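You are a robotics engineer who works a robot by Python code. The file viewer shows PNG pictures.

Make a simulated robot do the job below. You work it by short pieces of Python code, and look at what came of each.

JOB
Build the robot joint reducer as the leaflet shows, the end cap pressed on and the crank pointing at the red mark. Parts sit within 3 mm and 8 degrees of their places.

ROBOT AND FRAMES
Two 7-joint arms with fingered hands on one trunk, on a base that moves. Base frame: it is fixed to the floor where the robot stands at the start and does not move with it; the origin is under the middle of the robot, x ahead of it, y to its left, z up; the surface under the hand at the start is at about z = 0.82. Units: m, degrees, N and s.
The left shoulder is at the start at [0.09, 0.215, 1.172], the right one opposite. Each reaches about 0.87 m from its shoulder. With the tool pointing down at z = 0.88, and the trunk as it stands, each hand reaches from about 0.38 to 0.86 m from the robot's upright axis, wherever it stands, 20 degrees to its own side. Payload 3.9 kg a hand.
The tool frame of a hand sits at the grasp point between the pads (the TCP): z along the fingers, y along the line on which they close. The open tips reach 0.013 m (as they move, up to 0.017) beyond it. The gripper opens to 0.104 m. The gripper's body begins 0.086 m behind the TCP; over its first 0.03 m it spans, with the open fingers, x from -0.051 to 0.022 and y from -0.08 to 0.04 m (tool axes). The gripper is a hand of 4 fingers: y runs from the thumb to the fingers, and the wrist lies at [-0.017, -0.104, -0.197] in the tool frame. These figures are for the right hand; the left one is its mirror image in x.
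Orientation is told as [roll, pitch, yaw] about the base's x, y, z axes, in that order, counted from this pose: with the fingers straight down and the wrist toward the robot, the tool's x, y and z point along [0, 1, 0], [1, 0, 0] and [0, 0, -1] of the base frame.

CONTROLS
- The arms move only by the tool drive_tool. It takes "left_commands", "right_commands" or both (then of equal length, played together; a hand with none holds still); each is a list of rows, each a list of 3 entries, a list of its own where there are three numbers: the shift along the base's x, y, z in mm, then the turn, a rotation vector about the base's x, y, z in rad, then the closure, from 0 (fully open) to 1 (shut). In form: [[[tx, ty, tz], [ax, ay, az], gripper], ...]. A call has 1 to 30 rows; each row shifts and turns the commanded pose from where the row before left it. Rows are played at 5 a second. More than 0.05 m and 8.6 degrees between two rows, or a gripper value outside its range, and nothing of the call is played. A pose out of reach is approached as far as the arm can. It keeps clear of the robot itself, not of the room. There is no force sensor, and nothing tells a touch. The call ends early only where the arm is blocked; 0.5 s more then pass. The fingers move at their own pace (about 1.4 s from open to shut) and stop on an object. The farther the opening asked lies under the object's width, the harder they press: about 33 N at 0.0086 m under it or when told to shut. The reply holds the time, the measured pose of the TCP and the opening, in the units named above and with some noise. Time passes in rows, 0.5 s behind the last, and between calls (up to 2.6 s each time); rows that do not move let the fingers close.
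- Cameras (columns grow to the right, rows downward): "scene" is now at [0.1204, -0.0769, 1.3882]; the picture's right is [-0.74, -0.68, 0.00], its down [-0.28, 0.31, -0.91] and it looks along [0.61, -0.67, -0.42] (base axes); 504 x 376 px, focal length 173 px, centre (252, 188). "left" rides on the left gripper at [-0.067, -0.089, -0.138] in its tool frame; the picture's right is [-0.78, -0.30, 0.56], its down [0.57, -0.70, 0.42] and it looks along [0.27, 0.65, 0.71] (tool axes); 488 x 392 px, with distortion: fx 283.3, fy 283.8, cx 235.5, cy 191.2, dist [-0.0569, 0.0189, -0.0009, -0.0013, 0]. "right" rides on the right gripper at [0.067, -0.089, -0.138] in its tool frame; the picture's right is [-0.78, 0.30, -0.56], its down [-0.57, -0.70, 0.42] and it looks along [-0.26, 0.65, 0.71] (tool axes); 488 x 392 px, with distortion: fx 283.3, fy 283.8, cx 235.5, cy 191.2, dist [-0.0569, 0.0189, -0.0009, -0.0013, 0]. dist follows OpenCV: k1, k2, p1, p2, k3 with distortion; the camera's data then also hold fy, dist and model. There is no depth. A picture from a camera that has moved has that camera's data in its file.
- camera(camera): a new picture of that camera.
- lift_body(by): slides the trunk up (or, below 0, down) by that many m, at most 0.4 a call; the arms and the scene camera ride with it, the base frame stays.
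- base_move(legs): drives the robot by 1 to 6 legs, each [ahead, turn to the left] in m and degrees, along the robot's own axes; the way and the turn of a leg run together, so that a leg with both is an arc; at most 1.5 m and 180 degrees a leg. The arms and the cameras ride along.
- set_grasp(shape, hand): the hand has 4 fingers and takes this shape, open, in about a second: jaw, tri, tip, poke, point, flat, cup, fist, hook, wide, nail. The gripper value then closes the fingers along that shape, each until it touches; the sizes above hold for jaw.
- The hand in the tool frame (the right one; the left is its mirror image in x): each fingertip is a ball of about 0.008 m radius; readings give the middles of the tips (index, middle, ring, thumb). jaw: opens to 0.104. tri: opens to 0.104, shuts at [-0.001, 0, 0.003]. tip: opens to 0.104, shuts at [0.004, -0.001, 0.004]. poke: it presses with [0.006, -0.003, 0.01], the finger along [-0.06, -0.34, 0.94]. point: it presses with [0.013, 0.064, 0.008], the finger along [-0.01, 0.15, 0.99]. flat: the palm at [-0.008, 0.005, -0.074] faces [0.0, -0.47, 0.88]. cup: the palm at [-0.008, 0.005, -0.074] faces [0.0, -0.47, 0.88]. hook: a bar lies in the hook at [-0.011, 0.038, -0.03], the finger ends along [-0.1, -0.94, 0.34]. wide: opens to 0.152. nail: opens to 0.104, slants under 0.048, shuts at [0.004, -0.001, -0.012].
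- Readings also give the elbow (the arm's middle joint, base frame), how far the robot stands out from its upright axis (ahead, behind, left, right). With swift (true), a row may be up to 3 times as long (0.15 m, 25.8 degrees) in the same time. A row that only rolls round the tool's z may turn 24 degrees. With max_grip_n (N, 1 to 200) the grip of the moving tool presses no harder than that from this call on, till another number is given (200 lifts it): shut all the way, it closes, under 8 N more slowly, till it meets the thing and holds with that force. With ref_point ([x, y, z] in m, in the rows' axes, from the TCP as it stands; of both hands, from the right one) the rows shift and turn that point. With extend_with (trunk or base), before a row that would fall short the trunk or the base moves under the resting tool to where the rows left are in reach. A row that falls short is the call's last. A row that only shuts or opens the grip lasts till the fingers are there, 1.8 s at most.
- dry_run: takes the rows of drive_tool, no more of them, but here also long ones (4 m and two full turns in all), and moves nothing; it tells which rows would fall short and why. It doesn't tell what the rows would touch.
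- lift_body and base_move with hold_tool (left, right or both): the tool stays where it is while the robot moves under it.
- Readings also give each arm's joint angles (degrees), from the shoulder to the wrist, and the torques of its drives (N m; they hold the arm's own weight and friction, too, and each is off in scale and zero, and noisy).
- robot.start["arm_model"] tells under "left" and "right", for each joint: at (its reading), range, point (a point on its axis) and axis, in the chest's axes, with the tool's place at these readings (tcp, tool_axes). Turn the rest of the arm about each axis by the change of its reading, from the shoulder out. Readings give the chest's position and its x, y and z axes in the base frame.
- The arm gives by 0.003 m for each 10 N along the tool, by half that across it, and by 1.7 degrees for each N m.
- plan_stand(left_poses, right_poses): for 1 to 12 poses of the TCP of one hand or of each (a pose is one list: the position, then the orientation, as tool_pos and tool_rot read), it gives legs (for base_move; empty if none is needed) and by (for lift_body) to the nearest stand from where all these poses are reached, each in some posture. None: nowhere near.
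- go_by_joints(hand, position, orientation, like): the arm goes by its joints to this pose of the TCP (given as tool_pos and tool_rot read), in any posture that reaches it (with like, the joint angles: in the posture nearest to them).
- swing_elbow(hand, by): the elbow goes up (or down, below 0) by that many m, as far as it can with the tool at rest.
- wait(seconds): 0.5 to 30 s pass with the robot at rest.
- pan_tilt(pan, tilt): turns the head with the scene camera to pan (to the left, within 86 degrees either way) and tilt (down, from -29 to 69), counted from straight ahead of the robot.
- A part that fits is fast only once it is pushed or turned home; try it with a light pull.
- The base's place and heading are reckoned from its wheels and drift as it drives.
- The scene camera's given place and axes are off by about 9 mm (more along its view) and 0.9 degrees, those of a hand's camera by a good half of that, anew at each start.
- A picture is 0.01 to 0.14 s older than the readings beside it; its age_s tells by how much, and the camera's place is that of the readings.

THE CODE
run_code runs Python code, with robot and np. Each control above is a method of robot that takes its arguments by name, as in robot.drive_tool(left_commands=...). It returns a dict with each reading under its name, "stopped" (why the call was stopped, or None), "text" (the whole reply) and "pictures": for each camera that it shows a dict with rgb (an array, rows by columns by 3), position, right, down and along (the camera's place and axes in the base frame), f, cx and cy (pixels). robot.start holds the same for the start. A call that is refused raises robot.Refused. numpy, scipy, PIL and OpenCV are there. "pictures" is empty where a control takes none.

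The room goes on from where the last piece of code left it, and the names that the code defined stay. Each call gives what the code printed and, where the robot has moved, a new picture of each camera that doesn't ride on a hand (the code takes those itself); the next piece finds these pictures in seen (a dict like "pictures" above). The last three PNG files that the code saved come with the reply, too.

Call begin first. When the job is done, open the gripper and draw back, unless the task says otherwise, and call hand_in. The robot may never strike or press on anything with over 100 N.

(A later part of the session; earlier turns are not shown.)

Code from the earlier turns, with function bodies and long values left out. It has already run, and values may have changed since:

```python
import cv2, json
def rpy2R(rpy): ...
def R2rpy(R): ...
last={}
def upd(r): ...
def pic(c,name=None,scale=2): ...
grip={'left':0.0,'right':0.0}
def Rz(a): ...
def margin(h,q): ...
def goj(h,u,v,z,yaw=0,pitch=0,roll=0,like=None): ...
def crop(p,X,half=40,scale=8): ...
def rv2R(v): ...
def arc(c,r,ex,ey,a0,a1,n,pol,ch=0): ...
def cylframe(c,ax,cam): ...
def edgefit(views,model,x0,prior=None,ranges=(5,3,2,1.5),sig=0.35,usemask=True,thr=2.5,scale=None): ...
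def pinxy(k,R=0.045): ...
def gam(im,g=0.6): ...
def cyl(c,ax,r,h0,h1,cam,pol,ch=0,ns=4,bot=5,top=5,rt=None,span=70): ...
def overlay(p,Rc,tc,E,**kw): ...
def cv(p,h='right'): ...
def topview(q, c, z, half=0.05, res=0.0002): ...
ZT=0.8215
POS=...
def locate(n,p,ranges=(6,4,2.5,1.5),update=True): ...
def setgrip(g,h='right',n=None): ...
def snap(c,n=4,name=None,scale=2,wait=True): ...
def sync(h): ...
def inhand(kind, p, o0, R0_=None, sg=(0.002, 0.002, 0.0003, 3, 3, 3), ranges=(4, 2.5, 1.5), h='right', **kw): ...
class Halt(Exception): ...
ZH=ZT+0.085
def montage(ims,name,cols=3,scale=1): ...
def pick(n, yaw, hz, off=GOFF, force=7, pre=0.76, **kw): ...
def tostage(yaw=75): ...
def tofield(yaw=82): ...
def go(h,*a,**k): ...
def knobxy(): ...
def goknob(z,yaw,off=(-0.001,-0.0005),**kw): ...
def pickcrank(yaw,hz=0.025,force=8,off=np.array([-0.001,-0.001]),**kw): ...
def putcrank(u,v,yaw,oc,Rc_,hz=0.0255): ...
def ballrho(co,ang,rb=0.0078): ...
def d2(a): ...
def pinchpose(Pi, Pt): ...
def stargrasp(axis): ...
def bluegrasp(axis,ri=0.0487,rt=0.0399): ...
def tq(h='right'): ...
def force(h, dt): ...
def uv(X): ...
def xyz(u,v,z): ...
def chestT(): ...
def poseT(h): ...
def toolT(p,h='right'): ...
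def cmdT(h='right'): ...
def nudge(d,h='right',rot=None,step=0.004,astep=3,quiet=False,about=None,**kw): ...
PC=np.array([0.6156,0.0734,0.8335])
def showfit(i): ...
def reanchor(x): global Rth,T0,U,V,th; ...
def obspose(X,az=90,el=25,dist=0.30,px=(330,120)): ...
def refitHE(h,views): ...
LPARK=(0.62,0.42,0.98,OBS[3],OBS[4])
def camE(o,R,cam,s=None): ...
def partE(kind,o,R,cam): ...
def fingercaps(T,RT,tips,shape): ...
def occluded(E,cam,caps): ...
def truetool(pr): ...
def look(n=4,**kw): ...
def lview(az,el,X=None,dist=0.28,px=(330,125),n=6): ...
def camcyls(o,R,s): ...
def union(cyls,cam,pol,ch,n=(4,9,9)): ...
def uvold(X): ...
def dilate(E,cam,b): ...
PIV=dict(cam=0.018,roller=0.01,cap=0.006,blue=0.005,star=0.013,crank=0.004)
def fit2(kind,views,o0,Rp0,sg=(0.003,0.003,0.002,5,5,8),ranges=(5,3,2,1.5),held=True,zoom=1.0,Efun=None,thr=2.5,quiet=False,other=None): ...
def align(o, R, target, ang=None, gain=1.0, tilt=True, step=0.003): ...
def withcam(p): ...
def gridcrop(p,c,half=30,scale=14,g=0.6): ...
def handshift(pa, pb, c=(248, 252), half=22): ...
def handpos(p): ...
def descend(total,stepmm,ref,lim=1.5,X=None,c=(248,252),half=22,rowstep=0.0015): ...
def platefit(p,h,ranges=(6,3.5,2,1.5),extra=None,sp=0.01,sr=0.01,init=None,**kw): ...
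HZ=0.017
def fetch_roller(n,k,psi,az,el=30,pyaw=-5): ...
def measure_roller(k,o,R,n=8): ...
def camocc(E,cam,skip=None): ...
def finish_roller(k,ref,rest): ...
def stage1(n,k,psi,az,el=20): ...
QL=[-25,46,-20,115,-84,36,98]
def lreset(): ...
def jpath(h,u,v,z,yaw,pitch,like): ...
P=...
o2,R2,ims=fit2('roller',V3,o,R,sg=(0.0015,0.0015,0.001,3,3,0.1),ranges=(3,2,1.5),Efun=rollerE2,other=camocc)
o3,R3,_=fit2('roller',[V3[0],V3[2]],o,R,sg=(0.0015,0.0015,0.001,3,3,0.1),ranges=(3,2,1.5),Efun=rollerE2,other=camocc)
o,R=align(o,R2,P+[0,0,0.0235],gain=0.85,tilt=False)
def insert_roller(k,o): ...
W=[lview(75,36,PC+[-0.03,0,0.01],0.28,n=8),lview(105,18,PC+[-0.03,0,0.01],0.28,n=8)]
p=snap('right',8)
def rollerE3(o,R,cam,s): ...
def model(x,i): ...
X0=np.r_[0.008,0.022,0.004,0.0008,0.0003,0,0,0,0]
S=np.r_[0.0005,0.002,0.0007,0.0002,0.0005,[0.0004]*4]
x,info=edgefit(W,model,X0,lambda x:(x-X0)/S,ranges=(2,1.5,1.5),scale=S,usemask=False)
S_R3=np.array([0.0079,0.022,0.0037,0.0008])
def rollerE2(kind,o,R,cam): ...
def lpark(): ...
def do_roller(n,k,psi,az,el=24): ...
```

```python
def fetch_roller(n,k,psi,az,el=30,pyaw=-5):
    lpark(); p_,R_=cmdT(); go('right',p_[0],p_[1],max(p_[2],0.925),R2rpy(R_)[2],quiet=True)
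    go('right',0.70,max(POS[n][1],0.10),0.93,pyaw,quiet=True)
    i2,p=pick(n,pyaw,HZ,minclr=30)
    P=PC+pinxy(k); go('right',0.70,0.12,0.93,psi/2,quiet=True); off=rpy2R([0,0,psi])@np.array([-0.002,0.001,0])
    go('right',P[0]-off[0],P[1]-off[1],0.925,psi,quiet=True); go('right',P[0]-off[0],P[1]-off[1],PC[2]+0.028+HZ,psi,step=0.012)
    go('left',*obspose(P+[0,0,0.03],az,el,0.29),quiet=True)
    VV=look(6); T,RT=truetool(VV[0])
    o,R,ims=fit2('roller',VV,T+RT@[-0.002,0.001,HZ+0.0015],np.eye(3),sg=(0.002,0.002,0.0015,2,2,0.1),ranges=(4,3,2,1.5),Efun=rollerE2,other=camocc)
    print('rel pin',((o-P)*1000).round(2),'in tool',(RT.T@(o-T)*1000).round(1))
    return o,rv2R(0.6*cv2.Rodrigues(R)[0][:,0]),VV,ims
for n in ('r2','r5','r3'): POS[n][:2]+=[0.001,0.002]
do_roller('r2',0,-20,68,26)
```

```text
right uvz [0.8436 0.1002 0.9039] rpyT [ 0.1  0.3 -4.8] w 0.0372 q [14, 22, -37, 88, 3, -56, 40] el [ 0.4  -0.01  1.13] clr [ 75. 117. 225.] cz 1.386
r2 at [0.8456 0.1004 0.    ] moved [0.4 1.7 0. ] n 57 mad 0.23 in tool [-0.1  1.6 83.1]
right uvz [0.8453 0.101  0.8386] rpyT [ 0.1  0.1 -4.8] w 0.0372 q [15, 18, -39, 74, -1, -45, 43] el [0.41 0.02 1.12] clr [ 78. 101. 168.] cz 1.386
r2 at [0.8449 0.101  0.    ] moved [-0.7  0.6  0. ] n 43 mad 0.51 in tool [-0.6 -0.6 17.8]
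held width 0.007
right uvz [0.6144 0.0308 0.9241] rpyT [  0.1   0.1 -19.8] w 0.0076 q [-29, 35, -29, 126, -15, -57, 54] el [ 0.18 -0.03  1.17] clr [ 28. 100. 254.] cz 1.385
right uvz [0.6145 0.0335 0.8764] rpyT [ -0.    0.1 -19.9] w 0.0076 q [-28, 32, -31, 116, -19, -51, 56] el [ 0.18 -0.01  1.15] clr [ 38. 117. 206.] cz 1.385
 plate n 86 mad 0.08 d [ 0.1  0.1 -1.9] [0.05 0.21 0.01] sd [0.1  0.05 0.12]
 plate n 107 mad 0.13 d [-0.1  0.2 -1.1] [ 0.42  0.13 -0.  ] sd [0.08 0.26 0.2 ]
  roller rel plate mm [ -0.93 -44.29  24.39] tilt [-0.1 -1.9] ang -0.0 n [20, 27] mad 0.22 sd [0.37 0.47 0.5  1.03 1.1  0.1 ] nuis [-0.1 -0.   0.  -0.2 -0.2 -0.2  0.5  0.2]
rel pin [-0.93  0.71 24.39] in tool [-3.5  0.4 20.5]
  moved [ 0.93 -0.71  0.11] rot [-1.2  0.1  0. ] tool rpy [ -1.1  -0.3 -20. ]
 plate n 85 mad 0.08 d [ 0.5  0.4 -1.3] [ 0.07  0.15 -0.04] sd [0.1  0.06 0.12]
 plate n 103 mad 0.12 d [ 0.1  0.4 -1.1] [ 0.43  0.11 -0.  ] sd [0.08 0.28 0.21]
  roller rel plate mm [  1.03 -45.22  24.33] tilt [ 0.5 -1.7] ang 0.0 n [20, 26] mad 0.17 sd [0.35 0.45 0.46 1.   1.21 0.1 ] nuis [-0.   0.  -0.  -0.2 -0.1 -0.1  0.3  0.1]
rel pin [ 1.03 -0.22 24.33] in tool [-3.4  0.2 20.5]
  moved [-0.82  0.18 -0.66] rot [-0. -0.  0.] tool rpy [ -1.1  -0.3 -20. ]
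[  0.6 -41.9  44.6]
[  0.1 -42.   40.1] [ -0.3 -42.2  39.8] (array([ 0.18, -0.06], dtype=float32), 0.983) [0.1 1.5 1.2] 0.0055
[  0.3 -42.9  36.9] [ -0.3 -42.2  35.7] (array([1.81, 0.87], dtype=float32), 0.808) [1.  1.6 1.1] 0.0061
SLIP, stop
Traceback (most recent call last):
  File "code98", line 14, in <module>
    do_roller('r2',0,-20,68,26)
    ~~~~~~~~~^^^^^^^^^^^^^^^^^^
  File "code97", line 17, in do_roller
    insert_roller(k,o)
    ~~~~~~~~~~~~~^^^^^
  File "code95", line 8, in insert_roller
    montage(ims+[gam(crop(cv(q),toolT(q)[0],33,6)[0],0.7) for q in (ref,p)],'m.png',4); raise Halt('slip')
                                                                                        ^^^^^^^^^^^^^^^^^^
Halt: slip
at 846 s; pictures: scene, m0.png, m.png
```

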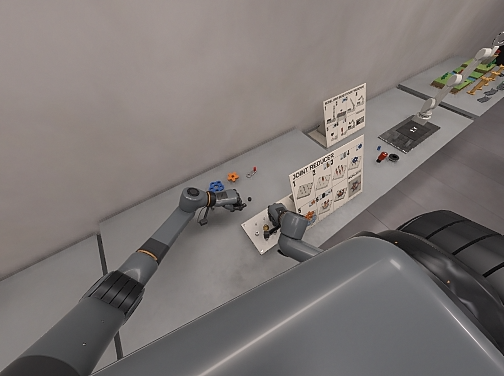

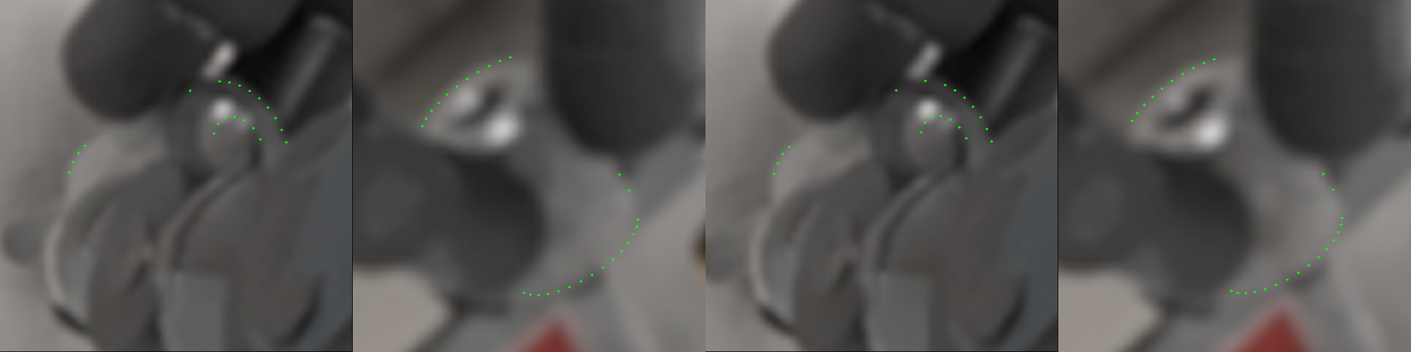

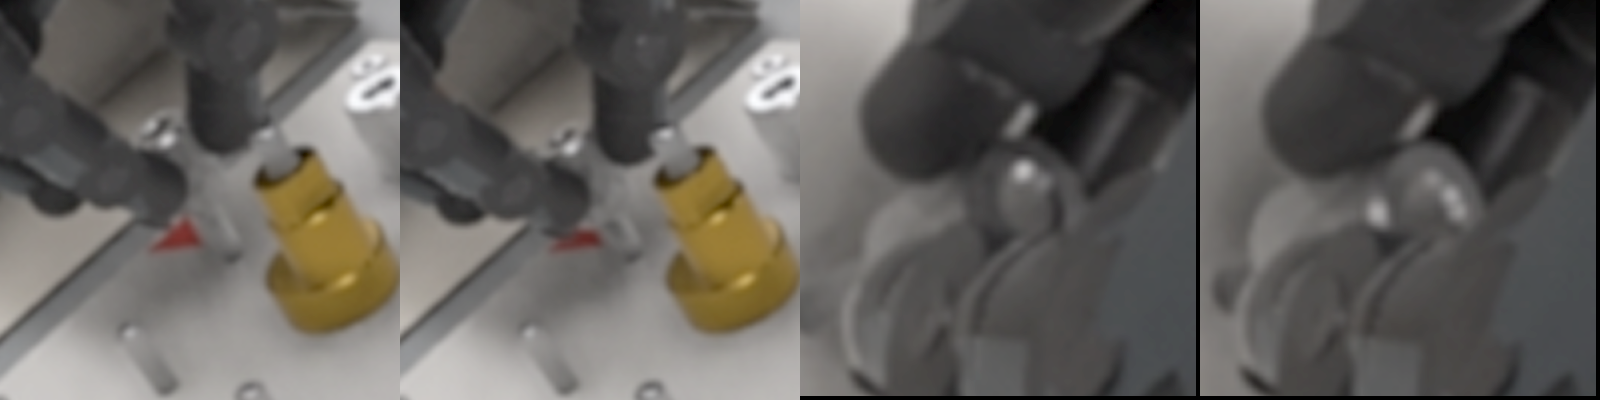

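```python
k=0; P=PC+pinxy(k)
o,R,VV,ims=measure_roller(k,P+[0,0,0.0165],np.eye(3))
V3=VV+[lview(108,20,P+[0,0,0.02],0.28,n=8)]
o,R,ims=fit2('roller',V3,o,R,sg=(0.0015,0.0015,0.0015,5,5,0.1),ranges=(3,2,1.5),Efun=rollerE2,other=camocc); print((o-P)*1000)
montage(ims,'m.png',3)
```

```text
plate n 83 mad 0.07 d [ 0.9  0.7 -0.9] [0.06 0.11 0.07] sd [0.1  0.06 0.11]
 plate n 88 mad 0.09 d [-0.2 -0.1 -0.6] [ 0.3   0.06 -0.05] sd [0.08 0.28 0.21]
  roller rel plate mm [  0.43 -45.35  15.79] tilt [-1.1 -2.7] ang -0.0 n [14, 23] mad 0.16 sd [0.33 0.46 0.46 1.86 1.21 0.1 ] nuis [-0.  -0.   0.   0.  -0.  -0.1 -1.8 -0.7]
rel pin [ 0.43 -0.35 15.79] in tool [-1.8  0.8 21.1]
 plate n 95 mad 0.09 d [ 1.  -0.3 -0.9] [0.17 0.   0.07] sd [0.04 0.16 0.1 ]
  roller rel plate mm [  0.75 -45.5   15.36] tilt [-3.5 -5.2] ang -0.1 n [14, 24, 19] mad 0.19 sd [0.31 0.43 0.37 2.   1.23 0.1 ] nuis [-0.   0.   0.   0.1  0.   0.  -1.4 -0.6 -0.1 -0.1  0.5  0.3]
[ 0.7549 -0.5007 15.3642]
at 849 s; pictures: scene, m.png
```

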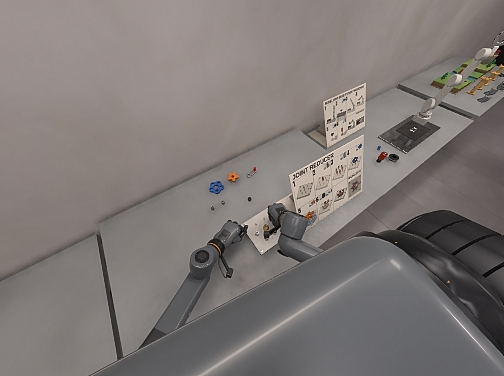

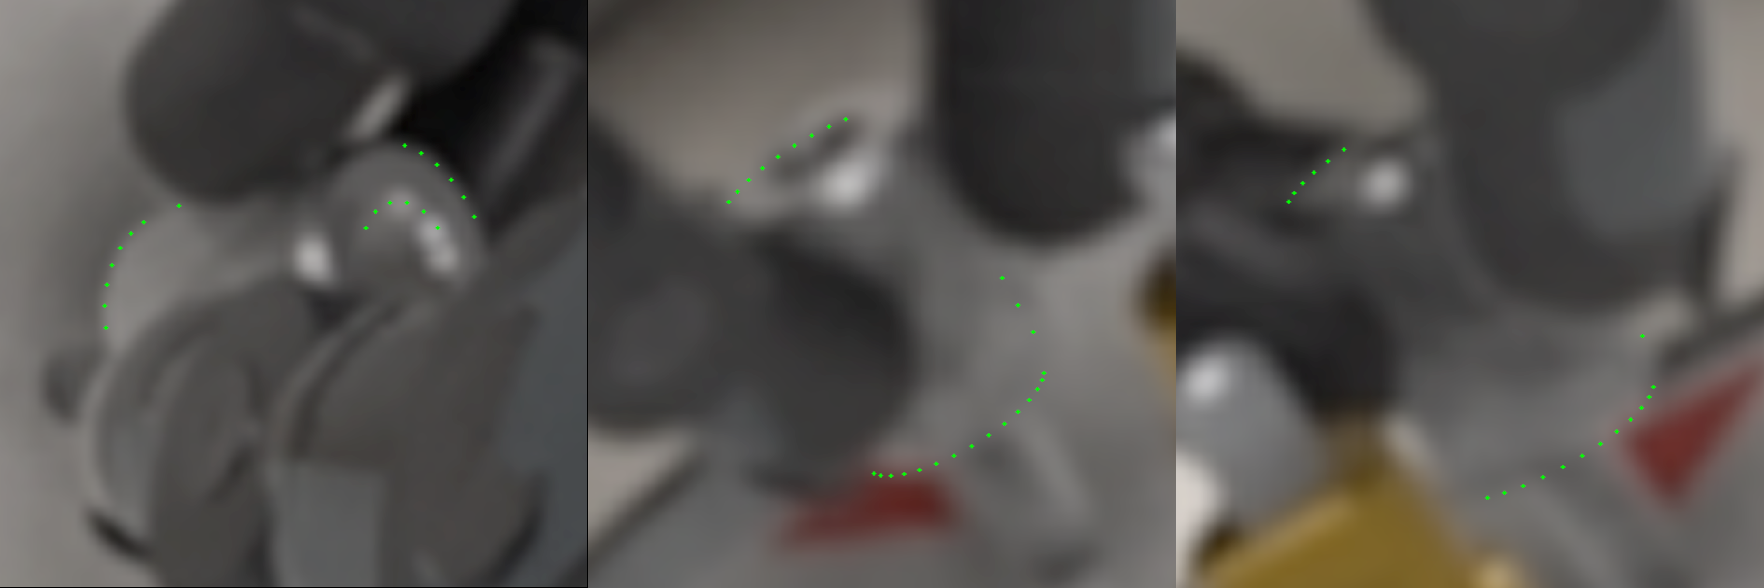

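```python
nudge([0.0002,0.001,0],quiet=True); ref=snap('right')
ims=finish_roller(0,ref,14.8); montage(ims,'m.png',4)
```

```text
[  1.1 -41.9  29.3] [ -0.1 -41.2  28.3] (array([-0.36, -0.4 ], dtype=float32), 0.943) [ 0.4 -1.4 -0.1] 0.0067
[  1.  -41.9  21.7] [ -0.1 -41.2  20.9] (array([-1.33, -0.99], dtype=float32), 0.878) [ 0.2 -2.2 -0.3] 0.0058
 plate n 92 mad 0.07 d [ 1.1  0.2 -1.1] [0.05 0.06 0.01] sd [0.1  0.06 0.14]
 plate n 101 mad 0.1 d [ 1.1 -0.1 -1.2] [ 0.2  -0.07  0.02] sd [0.04 0.16 0.1 ]
  roller rel plate mm [  0.02 -45.21   0.19] tilt [-0.4  0.1] ang 0.0 n [61, 28] mad 0.12 sd [0.23 0.27 0.4  0.39 0.33 0.1 ] nuis [-0.  -0.  -0.1  0.  -0.1  0.   0.1 -0.2]
seated rel pin [ 0.02 -0.21  0.19]
at 859 s; pictures: scene, m.png
```

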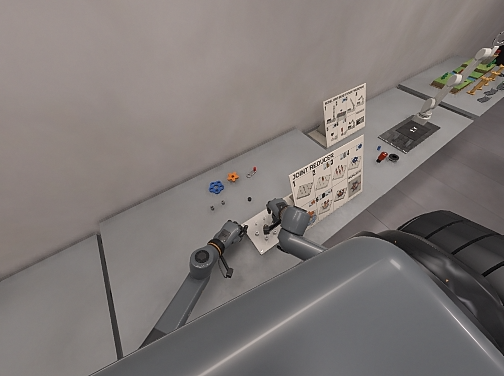

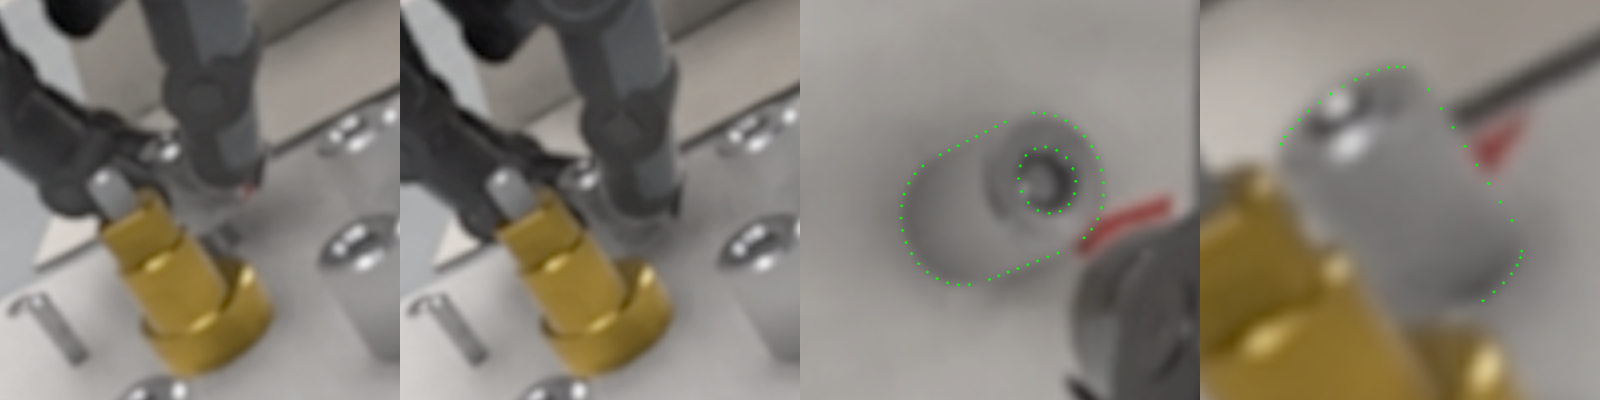

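```python
do_roller('r5',2,-15,88,24)
```

```text
right uvz [0.6159 0.0323 0.9263] rpyT [  0.1   0.1 -20. ] w 0.0363 q [-29, 35, -30, 126, -15, -58, 54] el [ 0.18 -0.03  1.16] clr [ 30.  99. 256.] cz 1.387
right uvz [0.8455 0.1629 0.9058] rpyT [-0.2  0.3 -5.2] w 0.0363 q [15, 15, -41, 86, -4, -60, 45] el [0.42 0.03 1.12] clr [124.  90. 219.] cz 1.386
r5 at [0.8461 0.1629 0.    ] moved [0.  1.4 0. ] n 56 mad 0.27 in tool [-0.2  0.7 85.6]
right uvz [0.8456 0.1645 0.8398] rpyT [-0.1 -0.1 -5.2] w 0.0363 q [16, 11, -42, 72, -8, -48, 49] el [0.42 0.05 1.12] clr [126.  77. 169.] cz 1.387
r5 at [0.844  0.1637 0.    ] moved [-2.1  0.8  0. ] n 37 mad 0.44 in tool [-0.8 -0.6 17.4]
held width 0.0059
right uvz [0.6553 0.0987 0.8807] rpyT [  0.1   0.  -14.9] w 0.0058 q [-19, 27, -38, 113, -20, -56, 55] el [ 0.23 -0.    1.13] clr [107.  97. 210.] cz 1.386
 plate n 48 mad 0.09 d [1.1 0.2 1.1] [ 0.08 -0.04 -0.  ] sd [0.17 0.1  0.28]
 plate n 71 mad 0.11 d [1.  0.4 2.6] [ 0.29 -0.05 -0.01] sd [0.08 0.32 0.16]
  roller rel plate mm [39.09 21.18 25.92] tilt [1.1 3.1] ang -0.0 n [23, 26] mad 0.25 sd [0.39 0.47 0.52 1.12 1.12 0.1 ] nuis [-0.  -0.   0.  -0.1 -0.  -0.1 -0.7 -0.1]
rel pin [ 0.12 -1.32 25.92] in tool [-3.7 -0.5 20. ]
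  moved [-0.12  1.32 -1.42] rot [ 1.9 -0.7  0. ] tool rpy [  2.   -0.1 -15. ]
 plate n 47 mad 0.07 d [0.9 0.5 0.7] [ 0.11 -0.04 -0.02] sd [0.2  0.1  0.28]
 plate n 72 mad 0.08 d [0.9 0.1 3.1] [ 0.25 -0.2  -0.01] sd [0.07 0.33 0.16]
  roller rel plate mm [38.78 22.79 24.86] tilt [-1.   3.6] ang 0.0 n [20, 26] mad 0.19 sd [0.37 0.42 0.47 0.79 1.14 0.1 ] nuis [ 0.  -0.   0.1  0.2  0.1  0.1 -0.9 -0.2]
rel pin [-0.19  0.29 24.86] in tool [-4.1 -0.4 19.8]
  moved [ 0.16 -0.23 -1.09] rot [ 0.  0. -0.] tool rpy [  2.   -0.1 -15. ]
[39.6 25.1 43.6]
[40.  25.5 38.5] [38.6 25.3 39. ] (array([-0.08, -0.22], dtype=float32), 0.978) [ 0.4 -0.9  0.9] 0.0059
[39.9 25.8 34.6] [38.6 25.3 34.9] (array([-0.6 , -0.49], dtype=float32), 0.934) [ 1.4 -0.4  0.1] 0.0059
[40.  25.7 27.3] [38.6 25.3 27.6] (array([-0.78, -0.82], dtype=float32), 0.941) [-1.5 -0.   1.5] 0.006
[40.5 25.7 20.5] [38.6 25.3 20.4] (array([-0.33, -1.38], dtype=float32), 0.899) [-1.6  0.1  3.7] 0.007
 plate n 52 mad 0.06 d [ 1.   0.7 -0.6] [ 0.09 -0.   -0.03] sd [0.22 0.1  0.33]
 plate n 72 mad 0.12 d [1.3 1.3 1.4] [ 0.46  0.01 -0.02] sd [0.08 0.35 0.17]
  roller rel plate mm [38.94 22.46  0.52] tilt [-0.7 -0.3] ang -0.0 n [52, 46] mad 0.1 sd [0.23 0.26 0.41 0.4  0.32 0.1 ] nuis [ 0.  -0.   0.  -0.   0.   0.1 -0.4 -0.1]
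seated rel pin [-0.03 -0.04  0.52]
at 897 s; pictures: scene, m0.png, m.png
```

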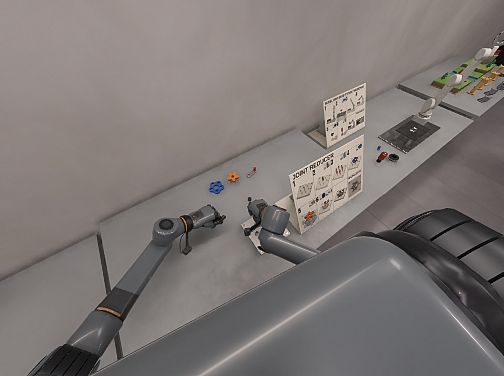

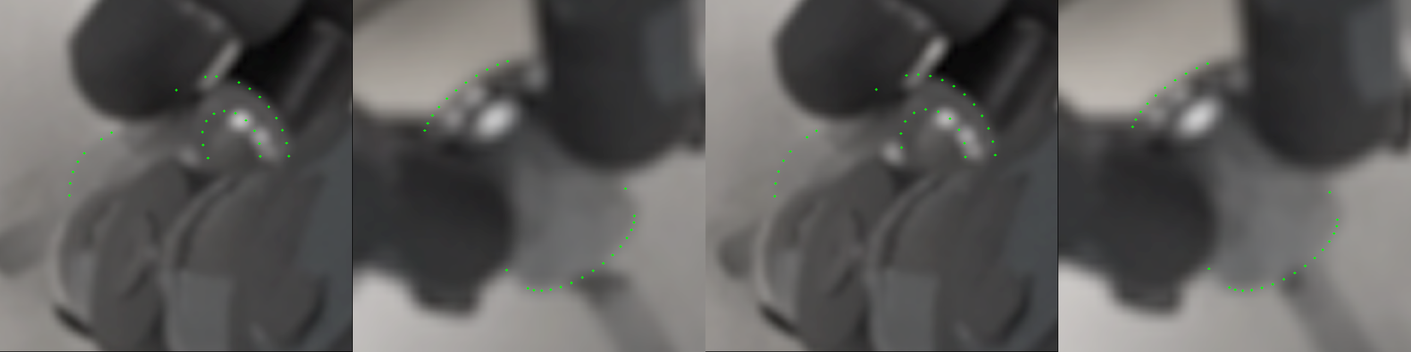

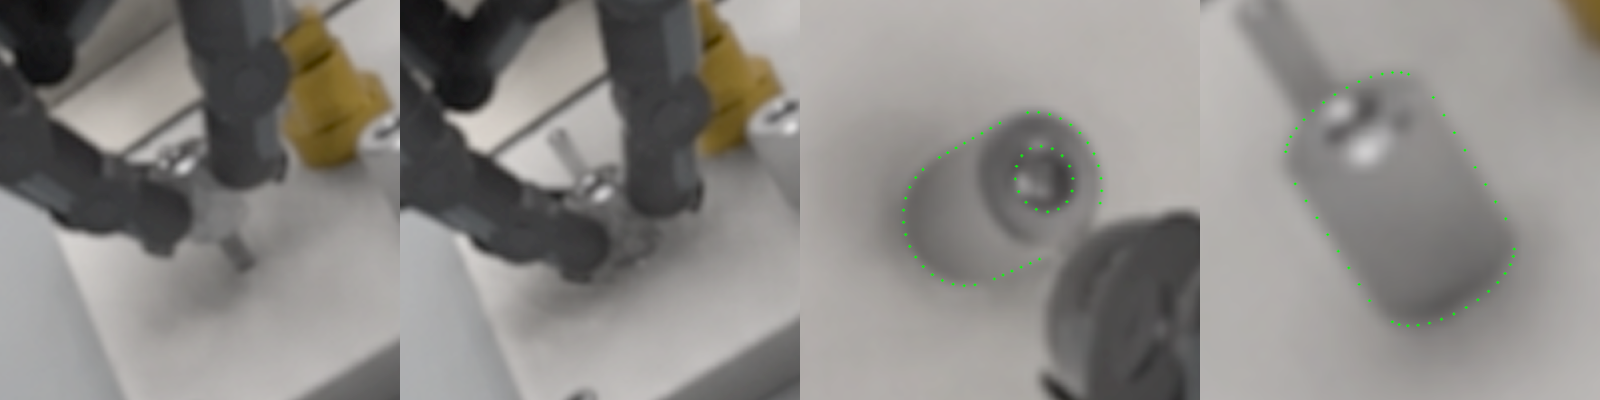

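```python
do_roller('r3',1,3,102,24)
```

```text
right uvz [0.8464 0.2217 0.906 ] rpyT [ 0.   0.1 -4.8] w 0.0392 q [20, 13, -49, 82, -6, -61, 54] el [0.44 0.04 1.13] clr [148.  80. 223.] cz 1.387
r3 at [0.8469 0.2203 0.    ] moved [-0.8 -0.9  0. ] n 58 mad 0.35 in tool [-2.1 -0.5 85.2]
right uvz [0.8459 0.22   0.8381] rpyT [ 0.1 -0.  -4.9] w 0.0392 q [22, 12, -54, 69, -8, -50, 62] el [0.45 0.05 1.13] clr [140.  76. 168.] cz 1.385
r3 at [0.8475 0.2196 0.    ] moved [ 0.6 -0.7  0. ] n 20 mad 0.41 in tool [-1.2  2.2 16.2]
held width 0.0065
right uvz [0.6552 0.0527 0.8803] rpyT [ 0.1 -0.2  2.9] w 0.0059 q [-13, 50, -42, 115, -3, -41, 50] el [ 0.25 -0.1   1.19] clr [ 49. 152. 209.] cz 1.388
 plate n 61 mad 0.09 d [0.4 1.  0.4] [-0.01 -0.01 -0.05] sd [0.11 0.07 0.15]
 plate n 55 mad 0.09 d [0.7 0.6 1. ] [ 0.26 -0.08  0.13] sd [0.13 0.34 0.2 ]
  roller rel plate mm [ 38.78 -22.17  25.85] tilt [ 1.  -1.4] ang 0.0 n [28, 26] mad 0.13 sd [0.43 0.37 0.5  0.9  1.08 0.1 ] nuis [-0.  -0.   0.1 -0.1 -0.1 -0.1 -0.2 -0.3]
rel pin [-0.19  0.33 25.85] in tool [-1.5 -1.2 19.7]
  moved [ 0.19 -0.33 -1.35] rot [-0.9 -0.6  0. ] tool rpy [-0.9 -0.6  3. ]
 plate n 62 mad 0.1 d [0.4 1.2 0.6] [ 0.01 -0.03 -0.11] sd [0.12 0.07 0.15]
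 plate n 54 mad 0.09 d [0.6 0.6 0.9] [ 0.23 -0.15  0.1 ] sd [0.13 0.36 0.2 ]
  roller rel plate mm [ 38.12 -21.85  24.32] tilt [ 1.4 -1.8] ang 0.0 n [27, 27] mad 0.14 sd [0.41 0.36 0.46 0.95 1.13 0.1 ] nuis [ 0.   0.   0.  -0.1 -0.  -0.  -0.  -0.3]
rel pin [-0.85  0.65 24.32] in tool [-1.4 -1.2 19.8]
  moved [ 0.68 -0.52 -0.66] rot [-0. -0.  0.] tool rpy [-0.9 -0.6  3. ]
[ 39.9 -20.8  44. ]
[ 39.5 -20.8  39.2] [ 39.  -21.2  39.3] (array([ 0.  , -0.06], dtype=float32), 0.996) [-3.6 -0.2  3.3] 0.007
[ 39.8 -20.7  34.3] [ 39.  -21.2  35.2] (array([ 0.04, -0.05], dtype=float32), 0.991) [-0.4  0.  -0.4] 0.007
[ 39.8 -20.6  28. ] [ 39.  -21.2  28. ] (array([ 0.02, -0.17], dtype=float32), 0.977) [-0.1 -0.4  0.7] 0.007
[ 40.2 -20.6  21.1] [ 39.  -21.2  20.7] (array([0.06, 0.45], dtype=float32), 0.915) [-1.  -0.1  2.1] 0.007
 plate n 62 mad 0.06 d [0.7 1.6 0.6] [-0.02 -0.04 -0.05] sd [0.12 0.07 0.18]
 plate n 53 mad 0.06 d [0.5 1.7 0.8] [0.31 0.05 0.15] sd [0.15 0.31 0.19]
  roller rel plate mm [ 39.23 -22.62   0.16] tilt [-0.4 -0.1] ang -0.0 n [59, 39] mad 0.1 sd [0.26 0.24 0.41 0.35 0.36 0.1 ] nuis [-0.1 -0.  -0.1  0.  -0.  -0.1 -0.   0. ]
seated rel pin [ 0.26 -0.12  0.16]
at 936 s; pictures: scene, m0.png, m.png
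```

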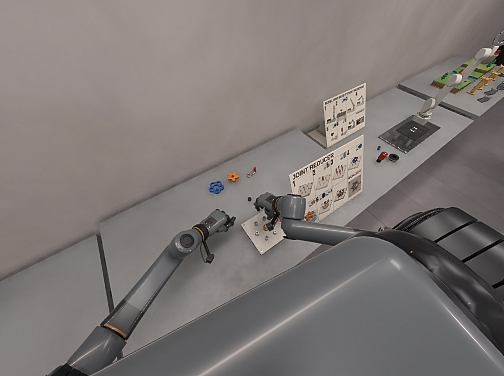

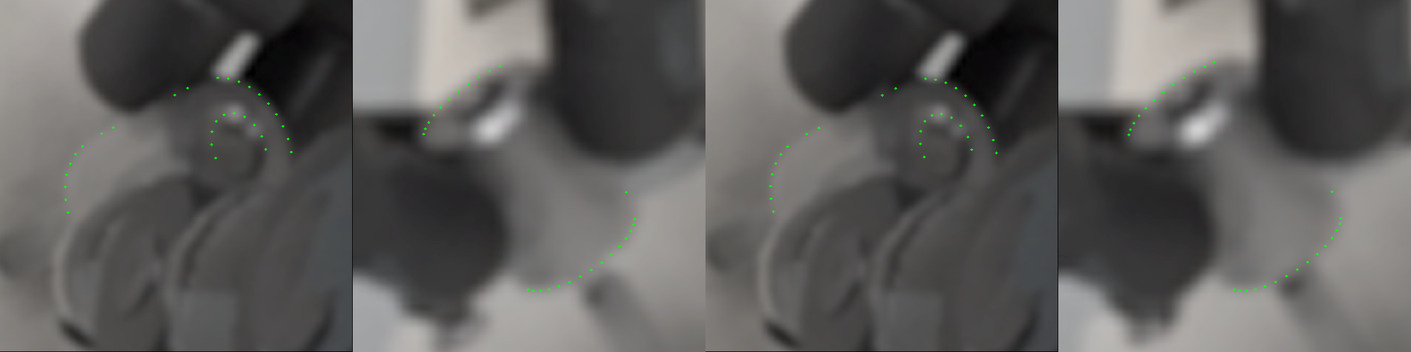

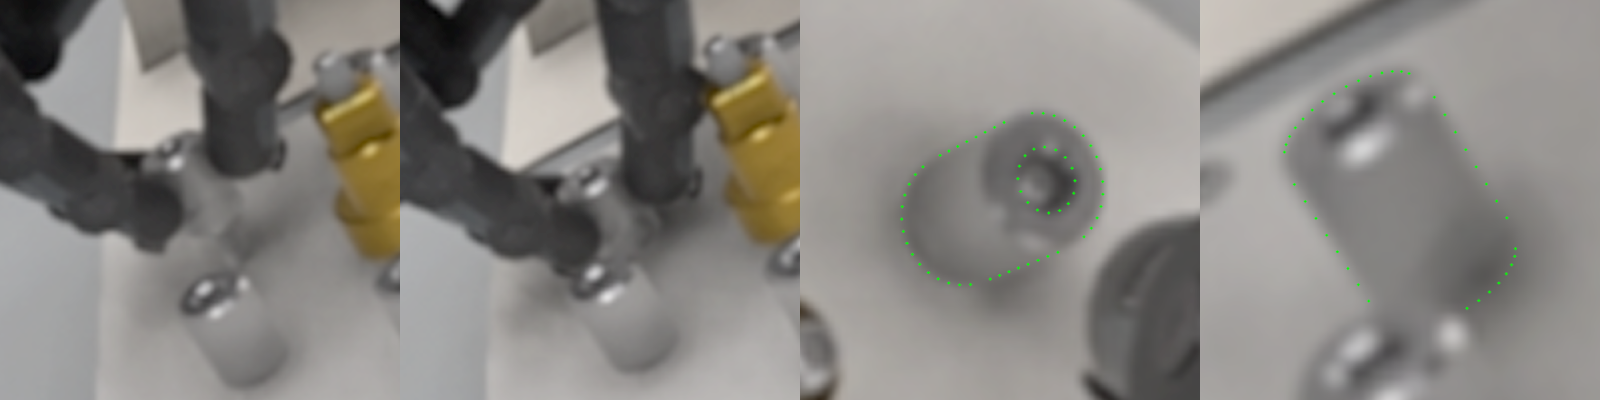

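```python
OCC=[]
def seatedE(cam):
    E=[]
    for k in range(6):
        e=rollerE3(PC+pinxy(k)+[0,0,0.0005],np.eye(3),cam,S_R3); e[camocc(e,cam,k),10]=-1; E.append(e)
    E=np.vstack(E)
    for f in OCC: E[f(E,cam),10]=-1
    return E
_platefit=platefit
def platefit(p,h,**kw):
    kw.setdefault('extra',seatedE); return _platefit(p,h,**kw)
lpark()
go('right',0.64,0.07,0.96,-30,quiet=True); W=[]
for a in [(0.61,0.04,0.94,-30,25,0),(0.60,0.05,0.94,-55,20,0)]:
    go('right',*a); p=snap('right',8); showfit(platefit(p,'right',ranges=(4,2.5,1.5),sp=0.002,sr=0.003)); W.append(p)
o,R,ims=fit2('cam',W,PC+[0,0,0.001],Rz(-90),sg=(0.0003,0.0003,0.001,0.3,0.3,10),ranges=(3,2,1.5),held=False,zoom=1.2)
CAMANG=np.degrees(np.arctan2(R[1,0],R[0,0]))
montage(ims+[gam(topview(withcam(W[0]),PC,PC[2]+0.012,half=0.0588,res=0.0002),0.7),W[1]['rgb']],'m.png',2)
```

```text
right uvz [0.6081 0.0412 0.9404] rpyT [  0.4  25.  -29.9] w 0.0374 q [-14, 37, -27, 126, 16, -88, 56] el [ 0.25 -0.06  1.15] clr [ 26. 125. 265.] cz 1.387
 plate n 463 mad 0.25 d [ 2.  -0.5 -0. ] [0.23 0.12 0.01] sd [0.03 0.03 0.11]
right uvz [0.5997 0.0492 0.9407] rpyT [  0.3  19.9 -54.8] w 0.0374 q [-18, 29, -29, 127, -1, -93, 78] el [ 0.23 -0.02  1.13] clr [ 19.  88. 251.] cz 1.387
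 plate n 450 mad 0.22 d [ 1.   0.1 -0.1] [0.38 0.04 0.07] sd [0.03 0.03 0.1 ]
  cam rel plate mm [ 0.   -0.09  1.41] tilt [ 0.1 -0.3] ang -85.7 n [48, 45] mad 0.14 sd [0.17 0.19 0.8  0.2  0.27 2.34] nuis [-0.   0.  -0.   0.2 -0.1  0.  -0.1  0.1]
at 943 s; pictures: scene, m.png
```

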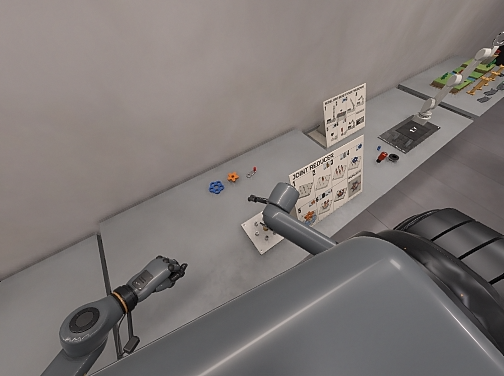

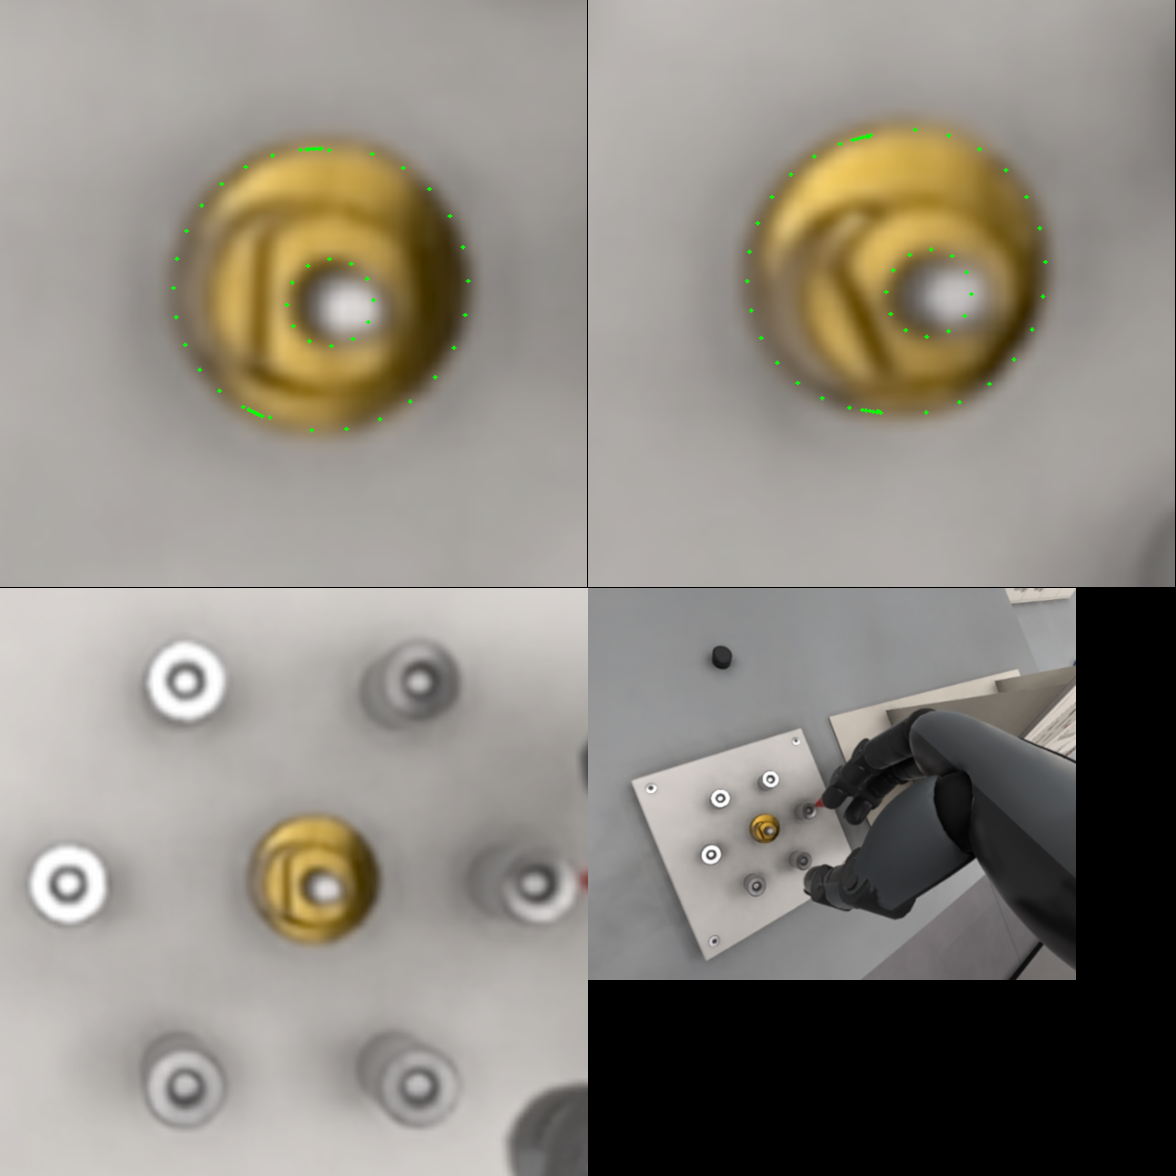

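```python
go('right',0.61,0.09,0.96,-40,5,minclr=10,quiet=True); go('right',0.72,0.14,0.96,-10,quiet=True)
upd(robot.set_grasp(shape='tip',hand='right')); grip['right']=0; setgrip(0.15)
print(last['left_tool_pos']); 
POS['blue'][:2]+=[0.001,0.001]
xy,yaw=bluegrasp(17); go('right',*xy,ZH,yaw,minclr=30)
p=snap('right'); im,o=locate('blue',p); ims=[im]
xy,yaw=bluegrasp(17); go('right',*xy,ZT+0.035,yaw,quiet=True,step=0.015)
p=snap('right'); im,o=locate('blue',p)
xy,yaw=bluegrasp(17); go('right',*xy,ZT+0.0135,yaw,step=0.004)
p=snap('right'); im,o=locate('blue',p); ims+=[im]; print(p['tips']*1000)
montage(ims,'m.png',2,1.3)
```

```text
[0.7382, 0.1395, 0.9782]
right uvz [0.9567 0.1428 0.9069] rpyT [ 0.3  0.3 10.7] w 0.0908 q [41, 18, -50, 59, 28, -42, 27] el [0.53 0.02 1.18] clr [ 69. 128. 237.] cz 1.386
blue at [  0.9509   0.1443 -54.9281] moved [ 0.7 -2.  -0.4] n 197 mad 0.13 in tool [ 3.  -5.4 86.3]
blue at [  0.9504   0.1438 -54.9949] moved [-0.5 -0.5 -0.1] n 179 mad 0.19 in tool [ 5.3 -5.6 35.2]
right uvz [0.9562 0.1399 0.8351] rpyT [ 0.2  0.1 10.6] w 0.0897 q [45, 8, -54, 34, 33, -27, 21] el [0.55 0.07 1.19] clr [ 77. 107. 165.] cz 1.386
blue at [  0.9498   0.1448 -55.1184] moved [-0.6  1.1 -0.1] n 160 mad 0.28 in tool [ 5.4 -5.2 13.2]
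[[ 10.1  44.2   7.5]
 [-10.3  -2.1 -56.2]
 [-30.5  -5.5 -63.4]
 [ -0.2 -43.8   5.3]]
at 956 s; pictures: scene, m.png
```

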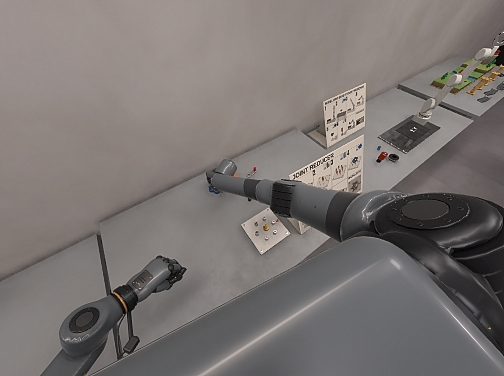

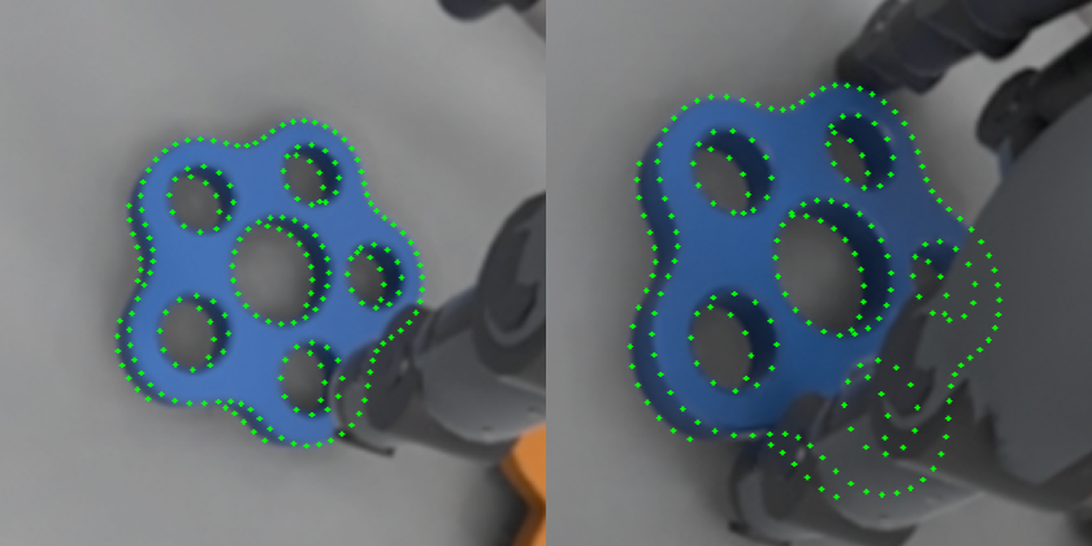

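```python
print(last['right_shape'],last['right_gripper_width'])
nudge([0,0,0.04],step=0.008); upd(robot.wait(seconds=0.5)); print(last['right_gripper_width'],(np.array(last['right_fingertips'])*1000).round(1).tolist())
ims=[pic('right')['rgb']]
for g in (0.0,0.15):
    setgrip(g); upd(robot.wait(seconds=1)); print(g,last['right_gripper_width'],(np.array(last['right_fingertips'])*1000).round(1).tolist()); ims.append(pic('right')['rgb'])
print(last['text'][:1200])
montage(ims,'m.png',3)
```

```text
tip 0.091
  cmd [0.9565 0.1399 0.875 ] meas-cmd [ 1.9 -1.2  0.4]
0.0917 [[10.7, 42.7, 6.9], [-10.9, -4.3, -45.5], [-30.2, -6.6, -54.0], [-0.4, -53.4, 2.8]]
0.0 0.0944 [[11.6, 56.9, 2.9], [-10.9, -4.3, -45.5], [-30.2, -6.6, -54.0], [-0.8, -60.5, 0.9]]
0.15 0.0883 [[11.3, 51.3, 4.0], [-10.9, -2.4, -46.7], [-30.2, -6.6, -54.0], [-0.9, -53.1, 2.7]]
taken
at 967 s; pictures: scene, m.png
```

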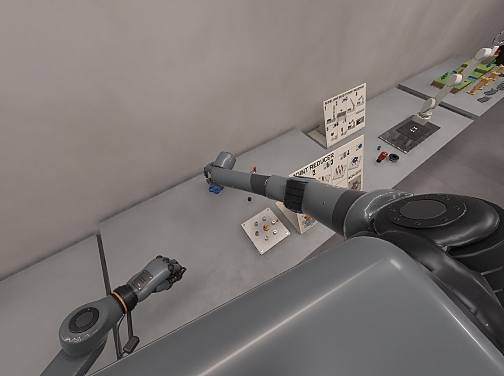

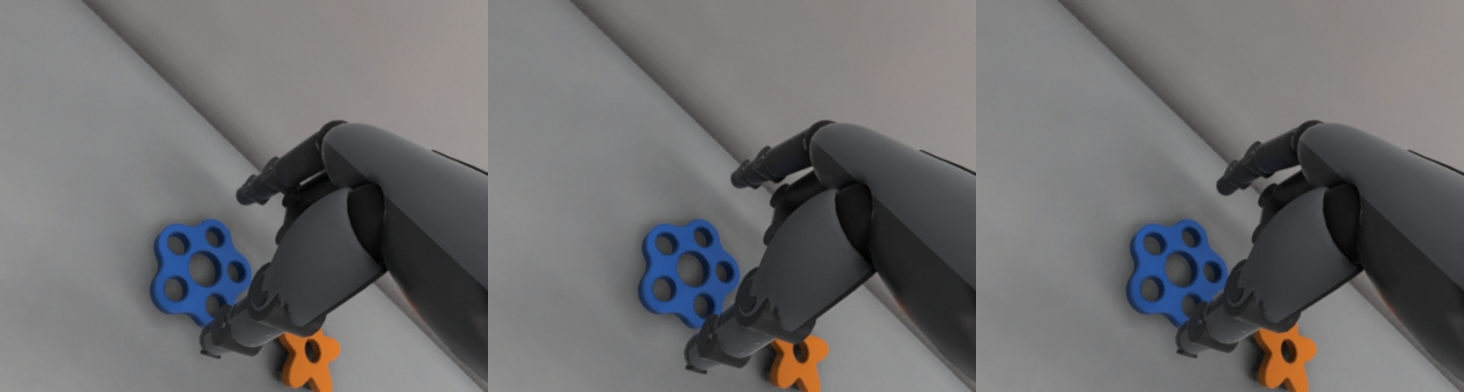

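```python
p=snap('right'); im,o=locate('blue',p)
xy,yaw=bluegrasp(17); go('right',*xy,ZT+0.0135,yaw,step=0.005)
p=snap('right'); im,o=locate('blue',p); print(p['tips']*1000)
assert p['tips'][0,1]>0.049 and p['tips'][3,1]<-0.051
T,RT=toolT(p); e=o[:2]-[0.0045,-0.0058]; print(e); nudge(RT@np.r_[e*0.8,0]+[0,0,-0.0025],step=0.001); upd(robot.wait(seconds=0.5))
p=snap('right'); im,o=locate('blue',p,ranges=(3,2,1.5)); T,RT=toolT(p); Rin=RT.T@Rz(POS['blue'][2])
setgrip(0.25); setgrip(1.0,n=10); upd(robot.wait(seconds=0.8))
nudge([0,0,0.012],step=0.004); p2=snap('right'); print(last['right_gripper_width'],p2['tips']*1000)
oc,Rc_,im=inhand('blue',p2,o,Rin,sg=(0.003,0.003,0.002,5,5,5),ranges=(6,4,2.5,1.5))
print('axes in table',(cmdT()[1]@Rc_).round(3).tolist())
montage([p2['rgb'],im],'m.png',3,1.3)
```

```text
blue at [  0.9526   0.145  -55.8349] moved [ 2.8  0.2 -0.7] n 198 mad 0.22 in tool [ 5.7 -4.7 54. ]
right uvz [0.9597 0.141  0.8354] rpyT [-0.1 -0.2  9.5] w 0.0883 q [45, 8, -55, 33, 32, -27, 24] el [0.55 0.07 1.19] clr [ 74. 107. 165.] cz 1.385
blue at [  0.9527   0.145  -55.7672] moved [ 0.1 -0.1  0.1] n 159 mad 0.21 in tool [ 4.5 -6.7 14.4]
[[ 11.3  51.3   4. ]
 [-10.9  -2.4 -46.7]
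 [-30.2  -6.6 -54. ]
 [ -0.9 -53.1   2.7]]
[-0.     -0.0009]
  cmd [0.9582 0.141  0.8326] meas-cmd [1.5 0.8 1.1]
blue at [  0.9532   0.1449 -55.799 ] moved [ 0.6 -0.1 -0. ] n 158 mad 0.17 in tool [ 4.2 -5.8 12.2]
  cmd [0.9582 0.141  0.8446] meas-cmd [ 1.7 -1.6  0.5]
0.0669 [[ 10.3  38.8   4.4]
 [-11.   -2.  -56.9]
 [-30.2  -5.3 -63.7]
 [  0.8 -41.2   3.4]]
 in hand [ 4.4 -6.3 12.5] rot [-0.2  1.   1.1] sd [0.1 0.2 0.3 0.2 0.2 0.1] n 122 mad 0.22
axes in table [[0.545, 0.839, 0.003], [-0.838, 0.545, -0.018], [-0.017, 0.007, 1.0]]
at 977 s; pictures: scene, m.png
```

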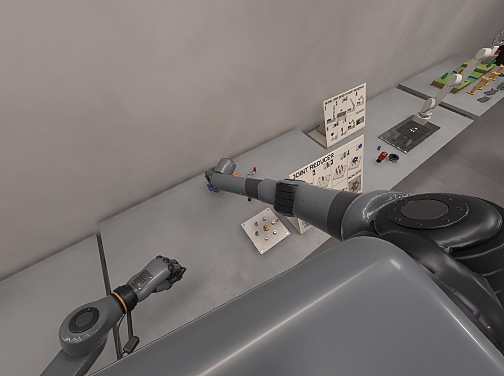

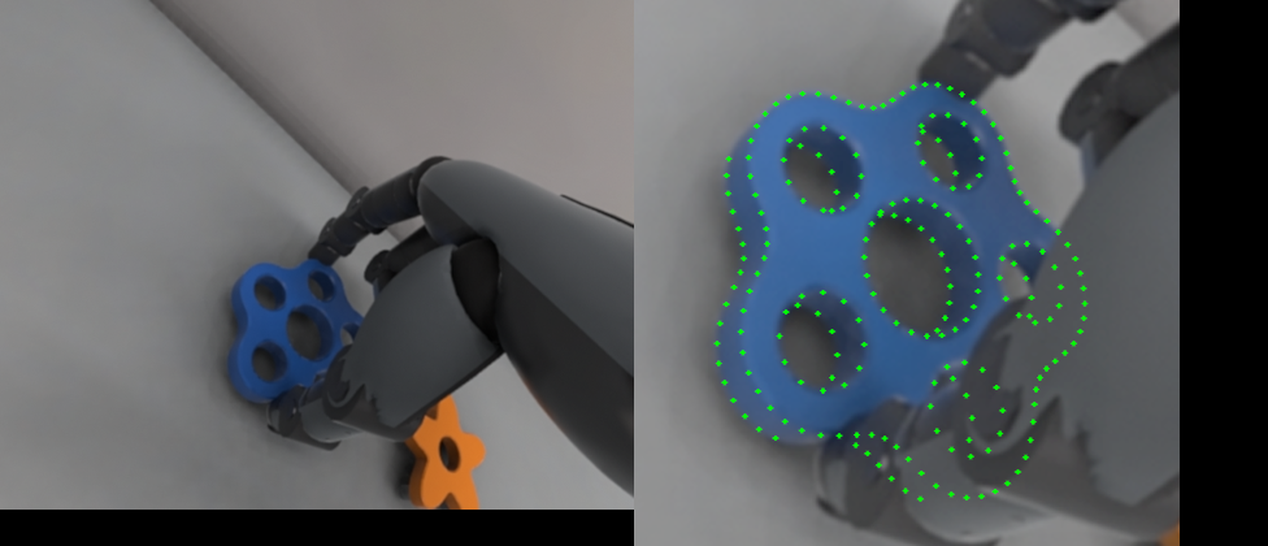

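```python
nudge([0,0,0.08],step=0.012,quiet=True); go('right',0.78,0.13,0.925,-20,step=0.02,astep=4,quiet=True)
BT=PC+np.array([0.0002,-0.0043,0]); BANG=-126.6
Rtool=rpy2R([0,0,-60]); t_=BT-Rtool@oc; go('right',t_[0],t_[1],0.92,-60,step=0.02,astep=4)
go('right',t_[0],t_[1],PC[2]+0.053+oc[2],-60,step=0.01)
go('left',*obspose(PC+[0,0,0.04],62,22,0.30,(340,125)))
VV=look(6); T,RT=truetool(VV[0])
o,R,ims=fit2('blue',VV,T+RT@oc,RT@Rc_,sg=(0.002,0.002,0.002,2,2,2),ranges=(4,2.5,1.5))
print('in tool',RT.T@(o-T))
montage(ims+[VV[0]['rgb'],VV[1]['rgb']],'m.png',2)
```

```text
right uvz [0.6152 0.0613 0.9195] rpyT [  0.4  -0.4 -60. ] w 0.0669 q [-18, 26, -42, 118, -30, -89, 94] el [0.24 0.   1.12] clr [ 46.  67. 224.] cz 1.386
right uvz [0.6148 0.0618 0.8974] rpyT [  0.1  -0.4 -59.9] w 0.0669 q [-17, 27, -43, 114, -30, -87, 97] el [ 0.24 -0.    1.12] clr [ 50.  79. 216.] cz 1.386
left uvz [0.7624 0.1584 0.9003] rpyT [   0.1  -27.1 -109. ] w 0.0001 q [35, 12, -49, 40, -65, 61, 69] el [0.59 0.52 1.16] clr [217.  96. 161.] cz 1.386
 plate n 283 mad 0.28 d [0.1 0.6 0.1] [0.43 0.05 0.07] sd [0.03 0.05 0.11]
 plate n 349 mad 0.26 d [-1.2 -0.2  0.1] [ 0.24  0.05 -0.08] sd [0.1  0.17 0.12]
  blue rel plate mm [ 0.36 -4.01 51.57] tilt [-0.9 -0.8] ang -126.6 n [158, 120] mad 0.25 sd [0.19 0.35 0.32 0.12 0.13 0.1 ] nuis [-0.1  0.   0.3 -0.1 -0.2 -0.3  0.7  0.6]
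in tool [ 0.0044 -0.0062  0.013 ]
at 988 s; pictures: scene, m.png
```

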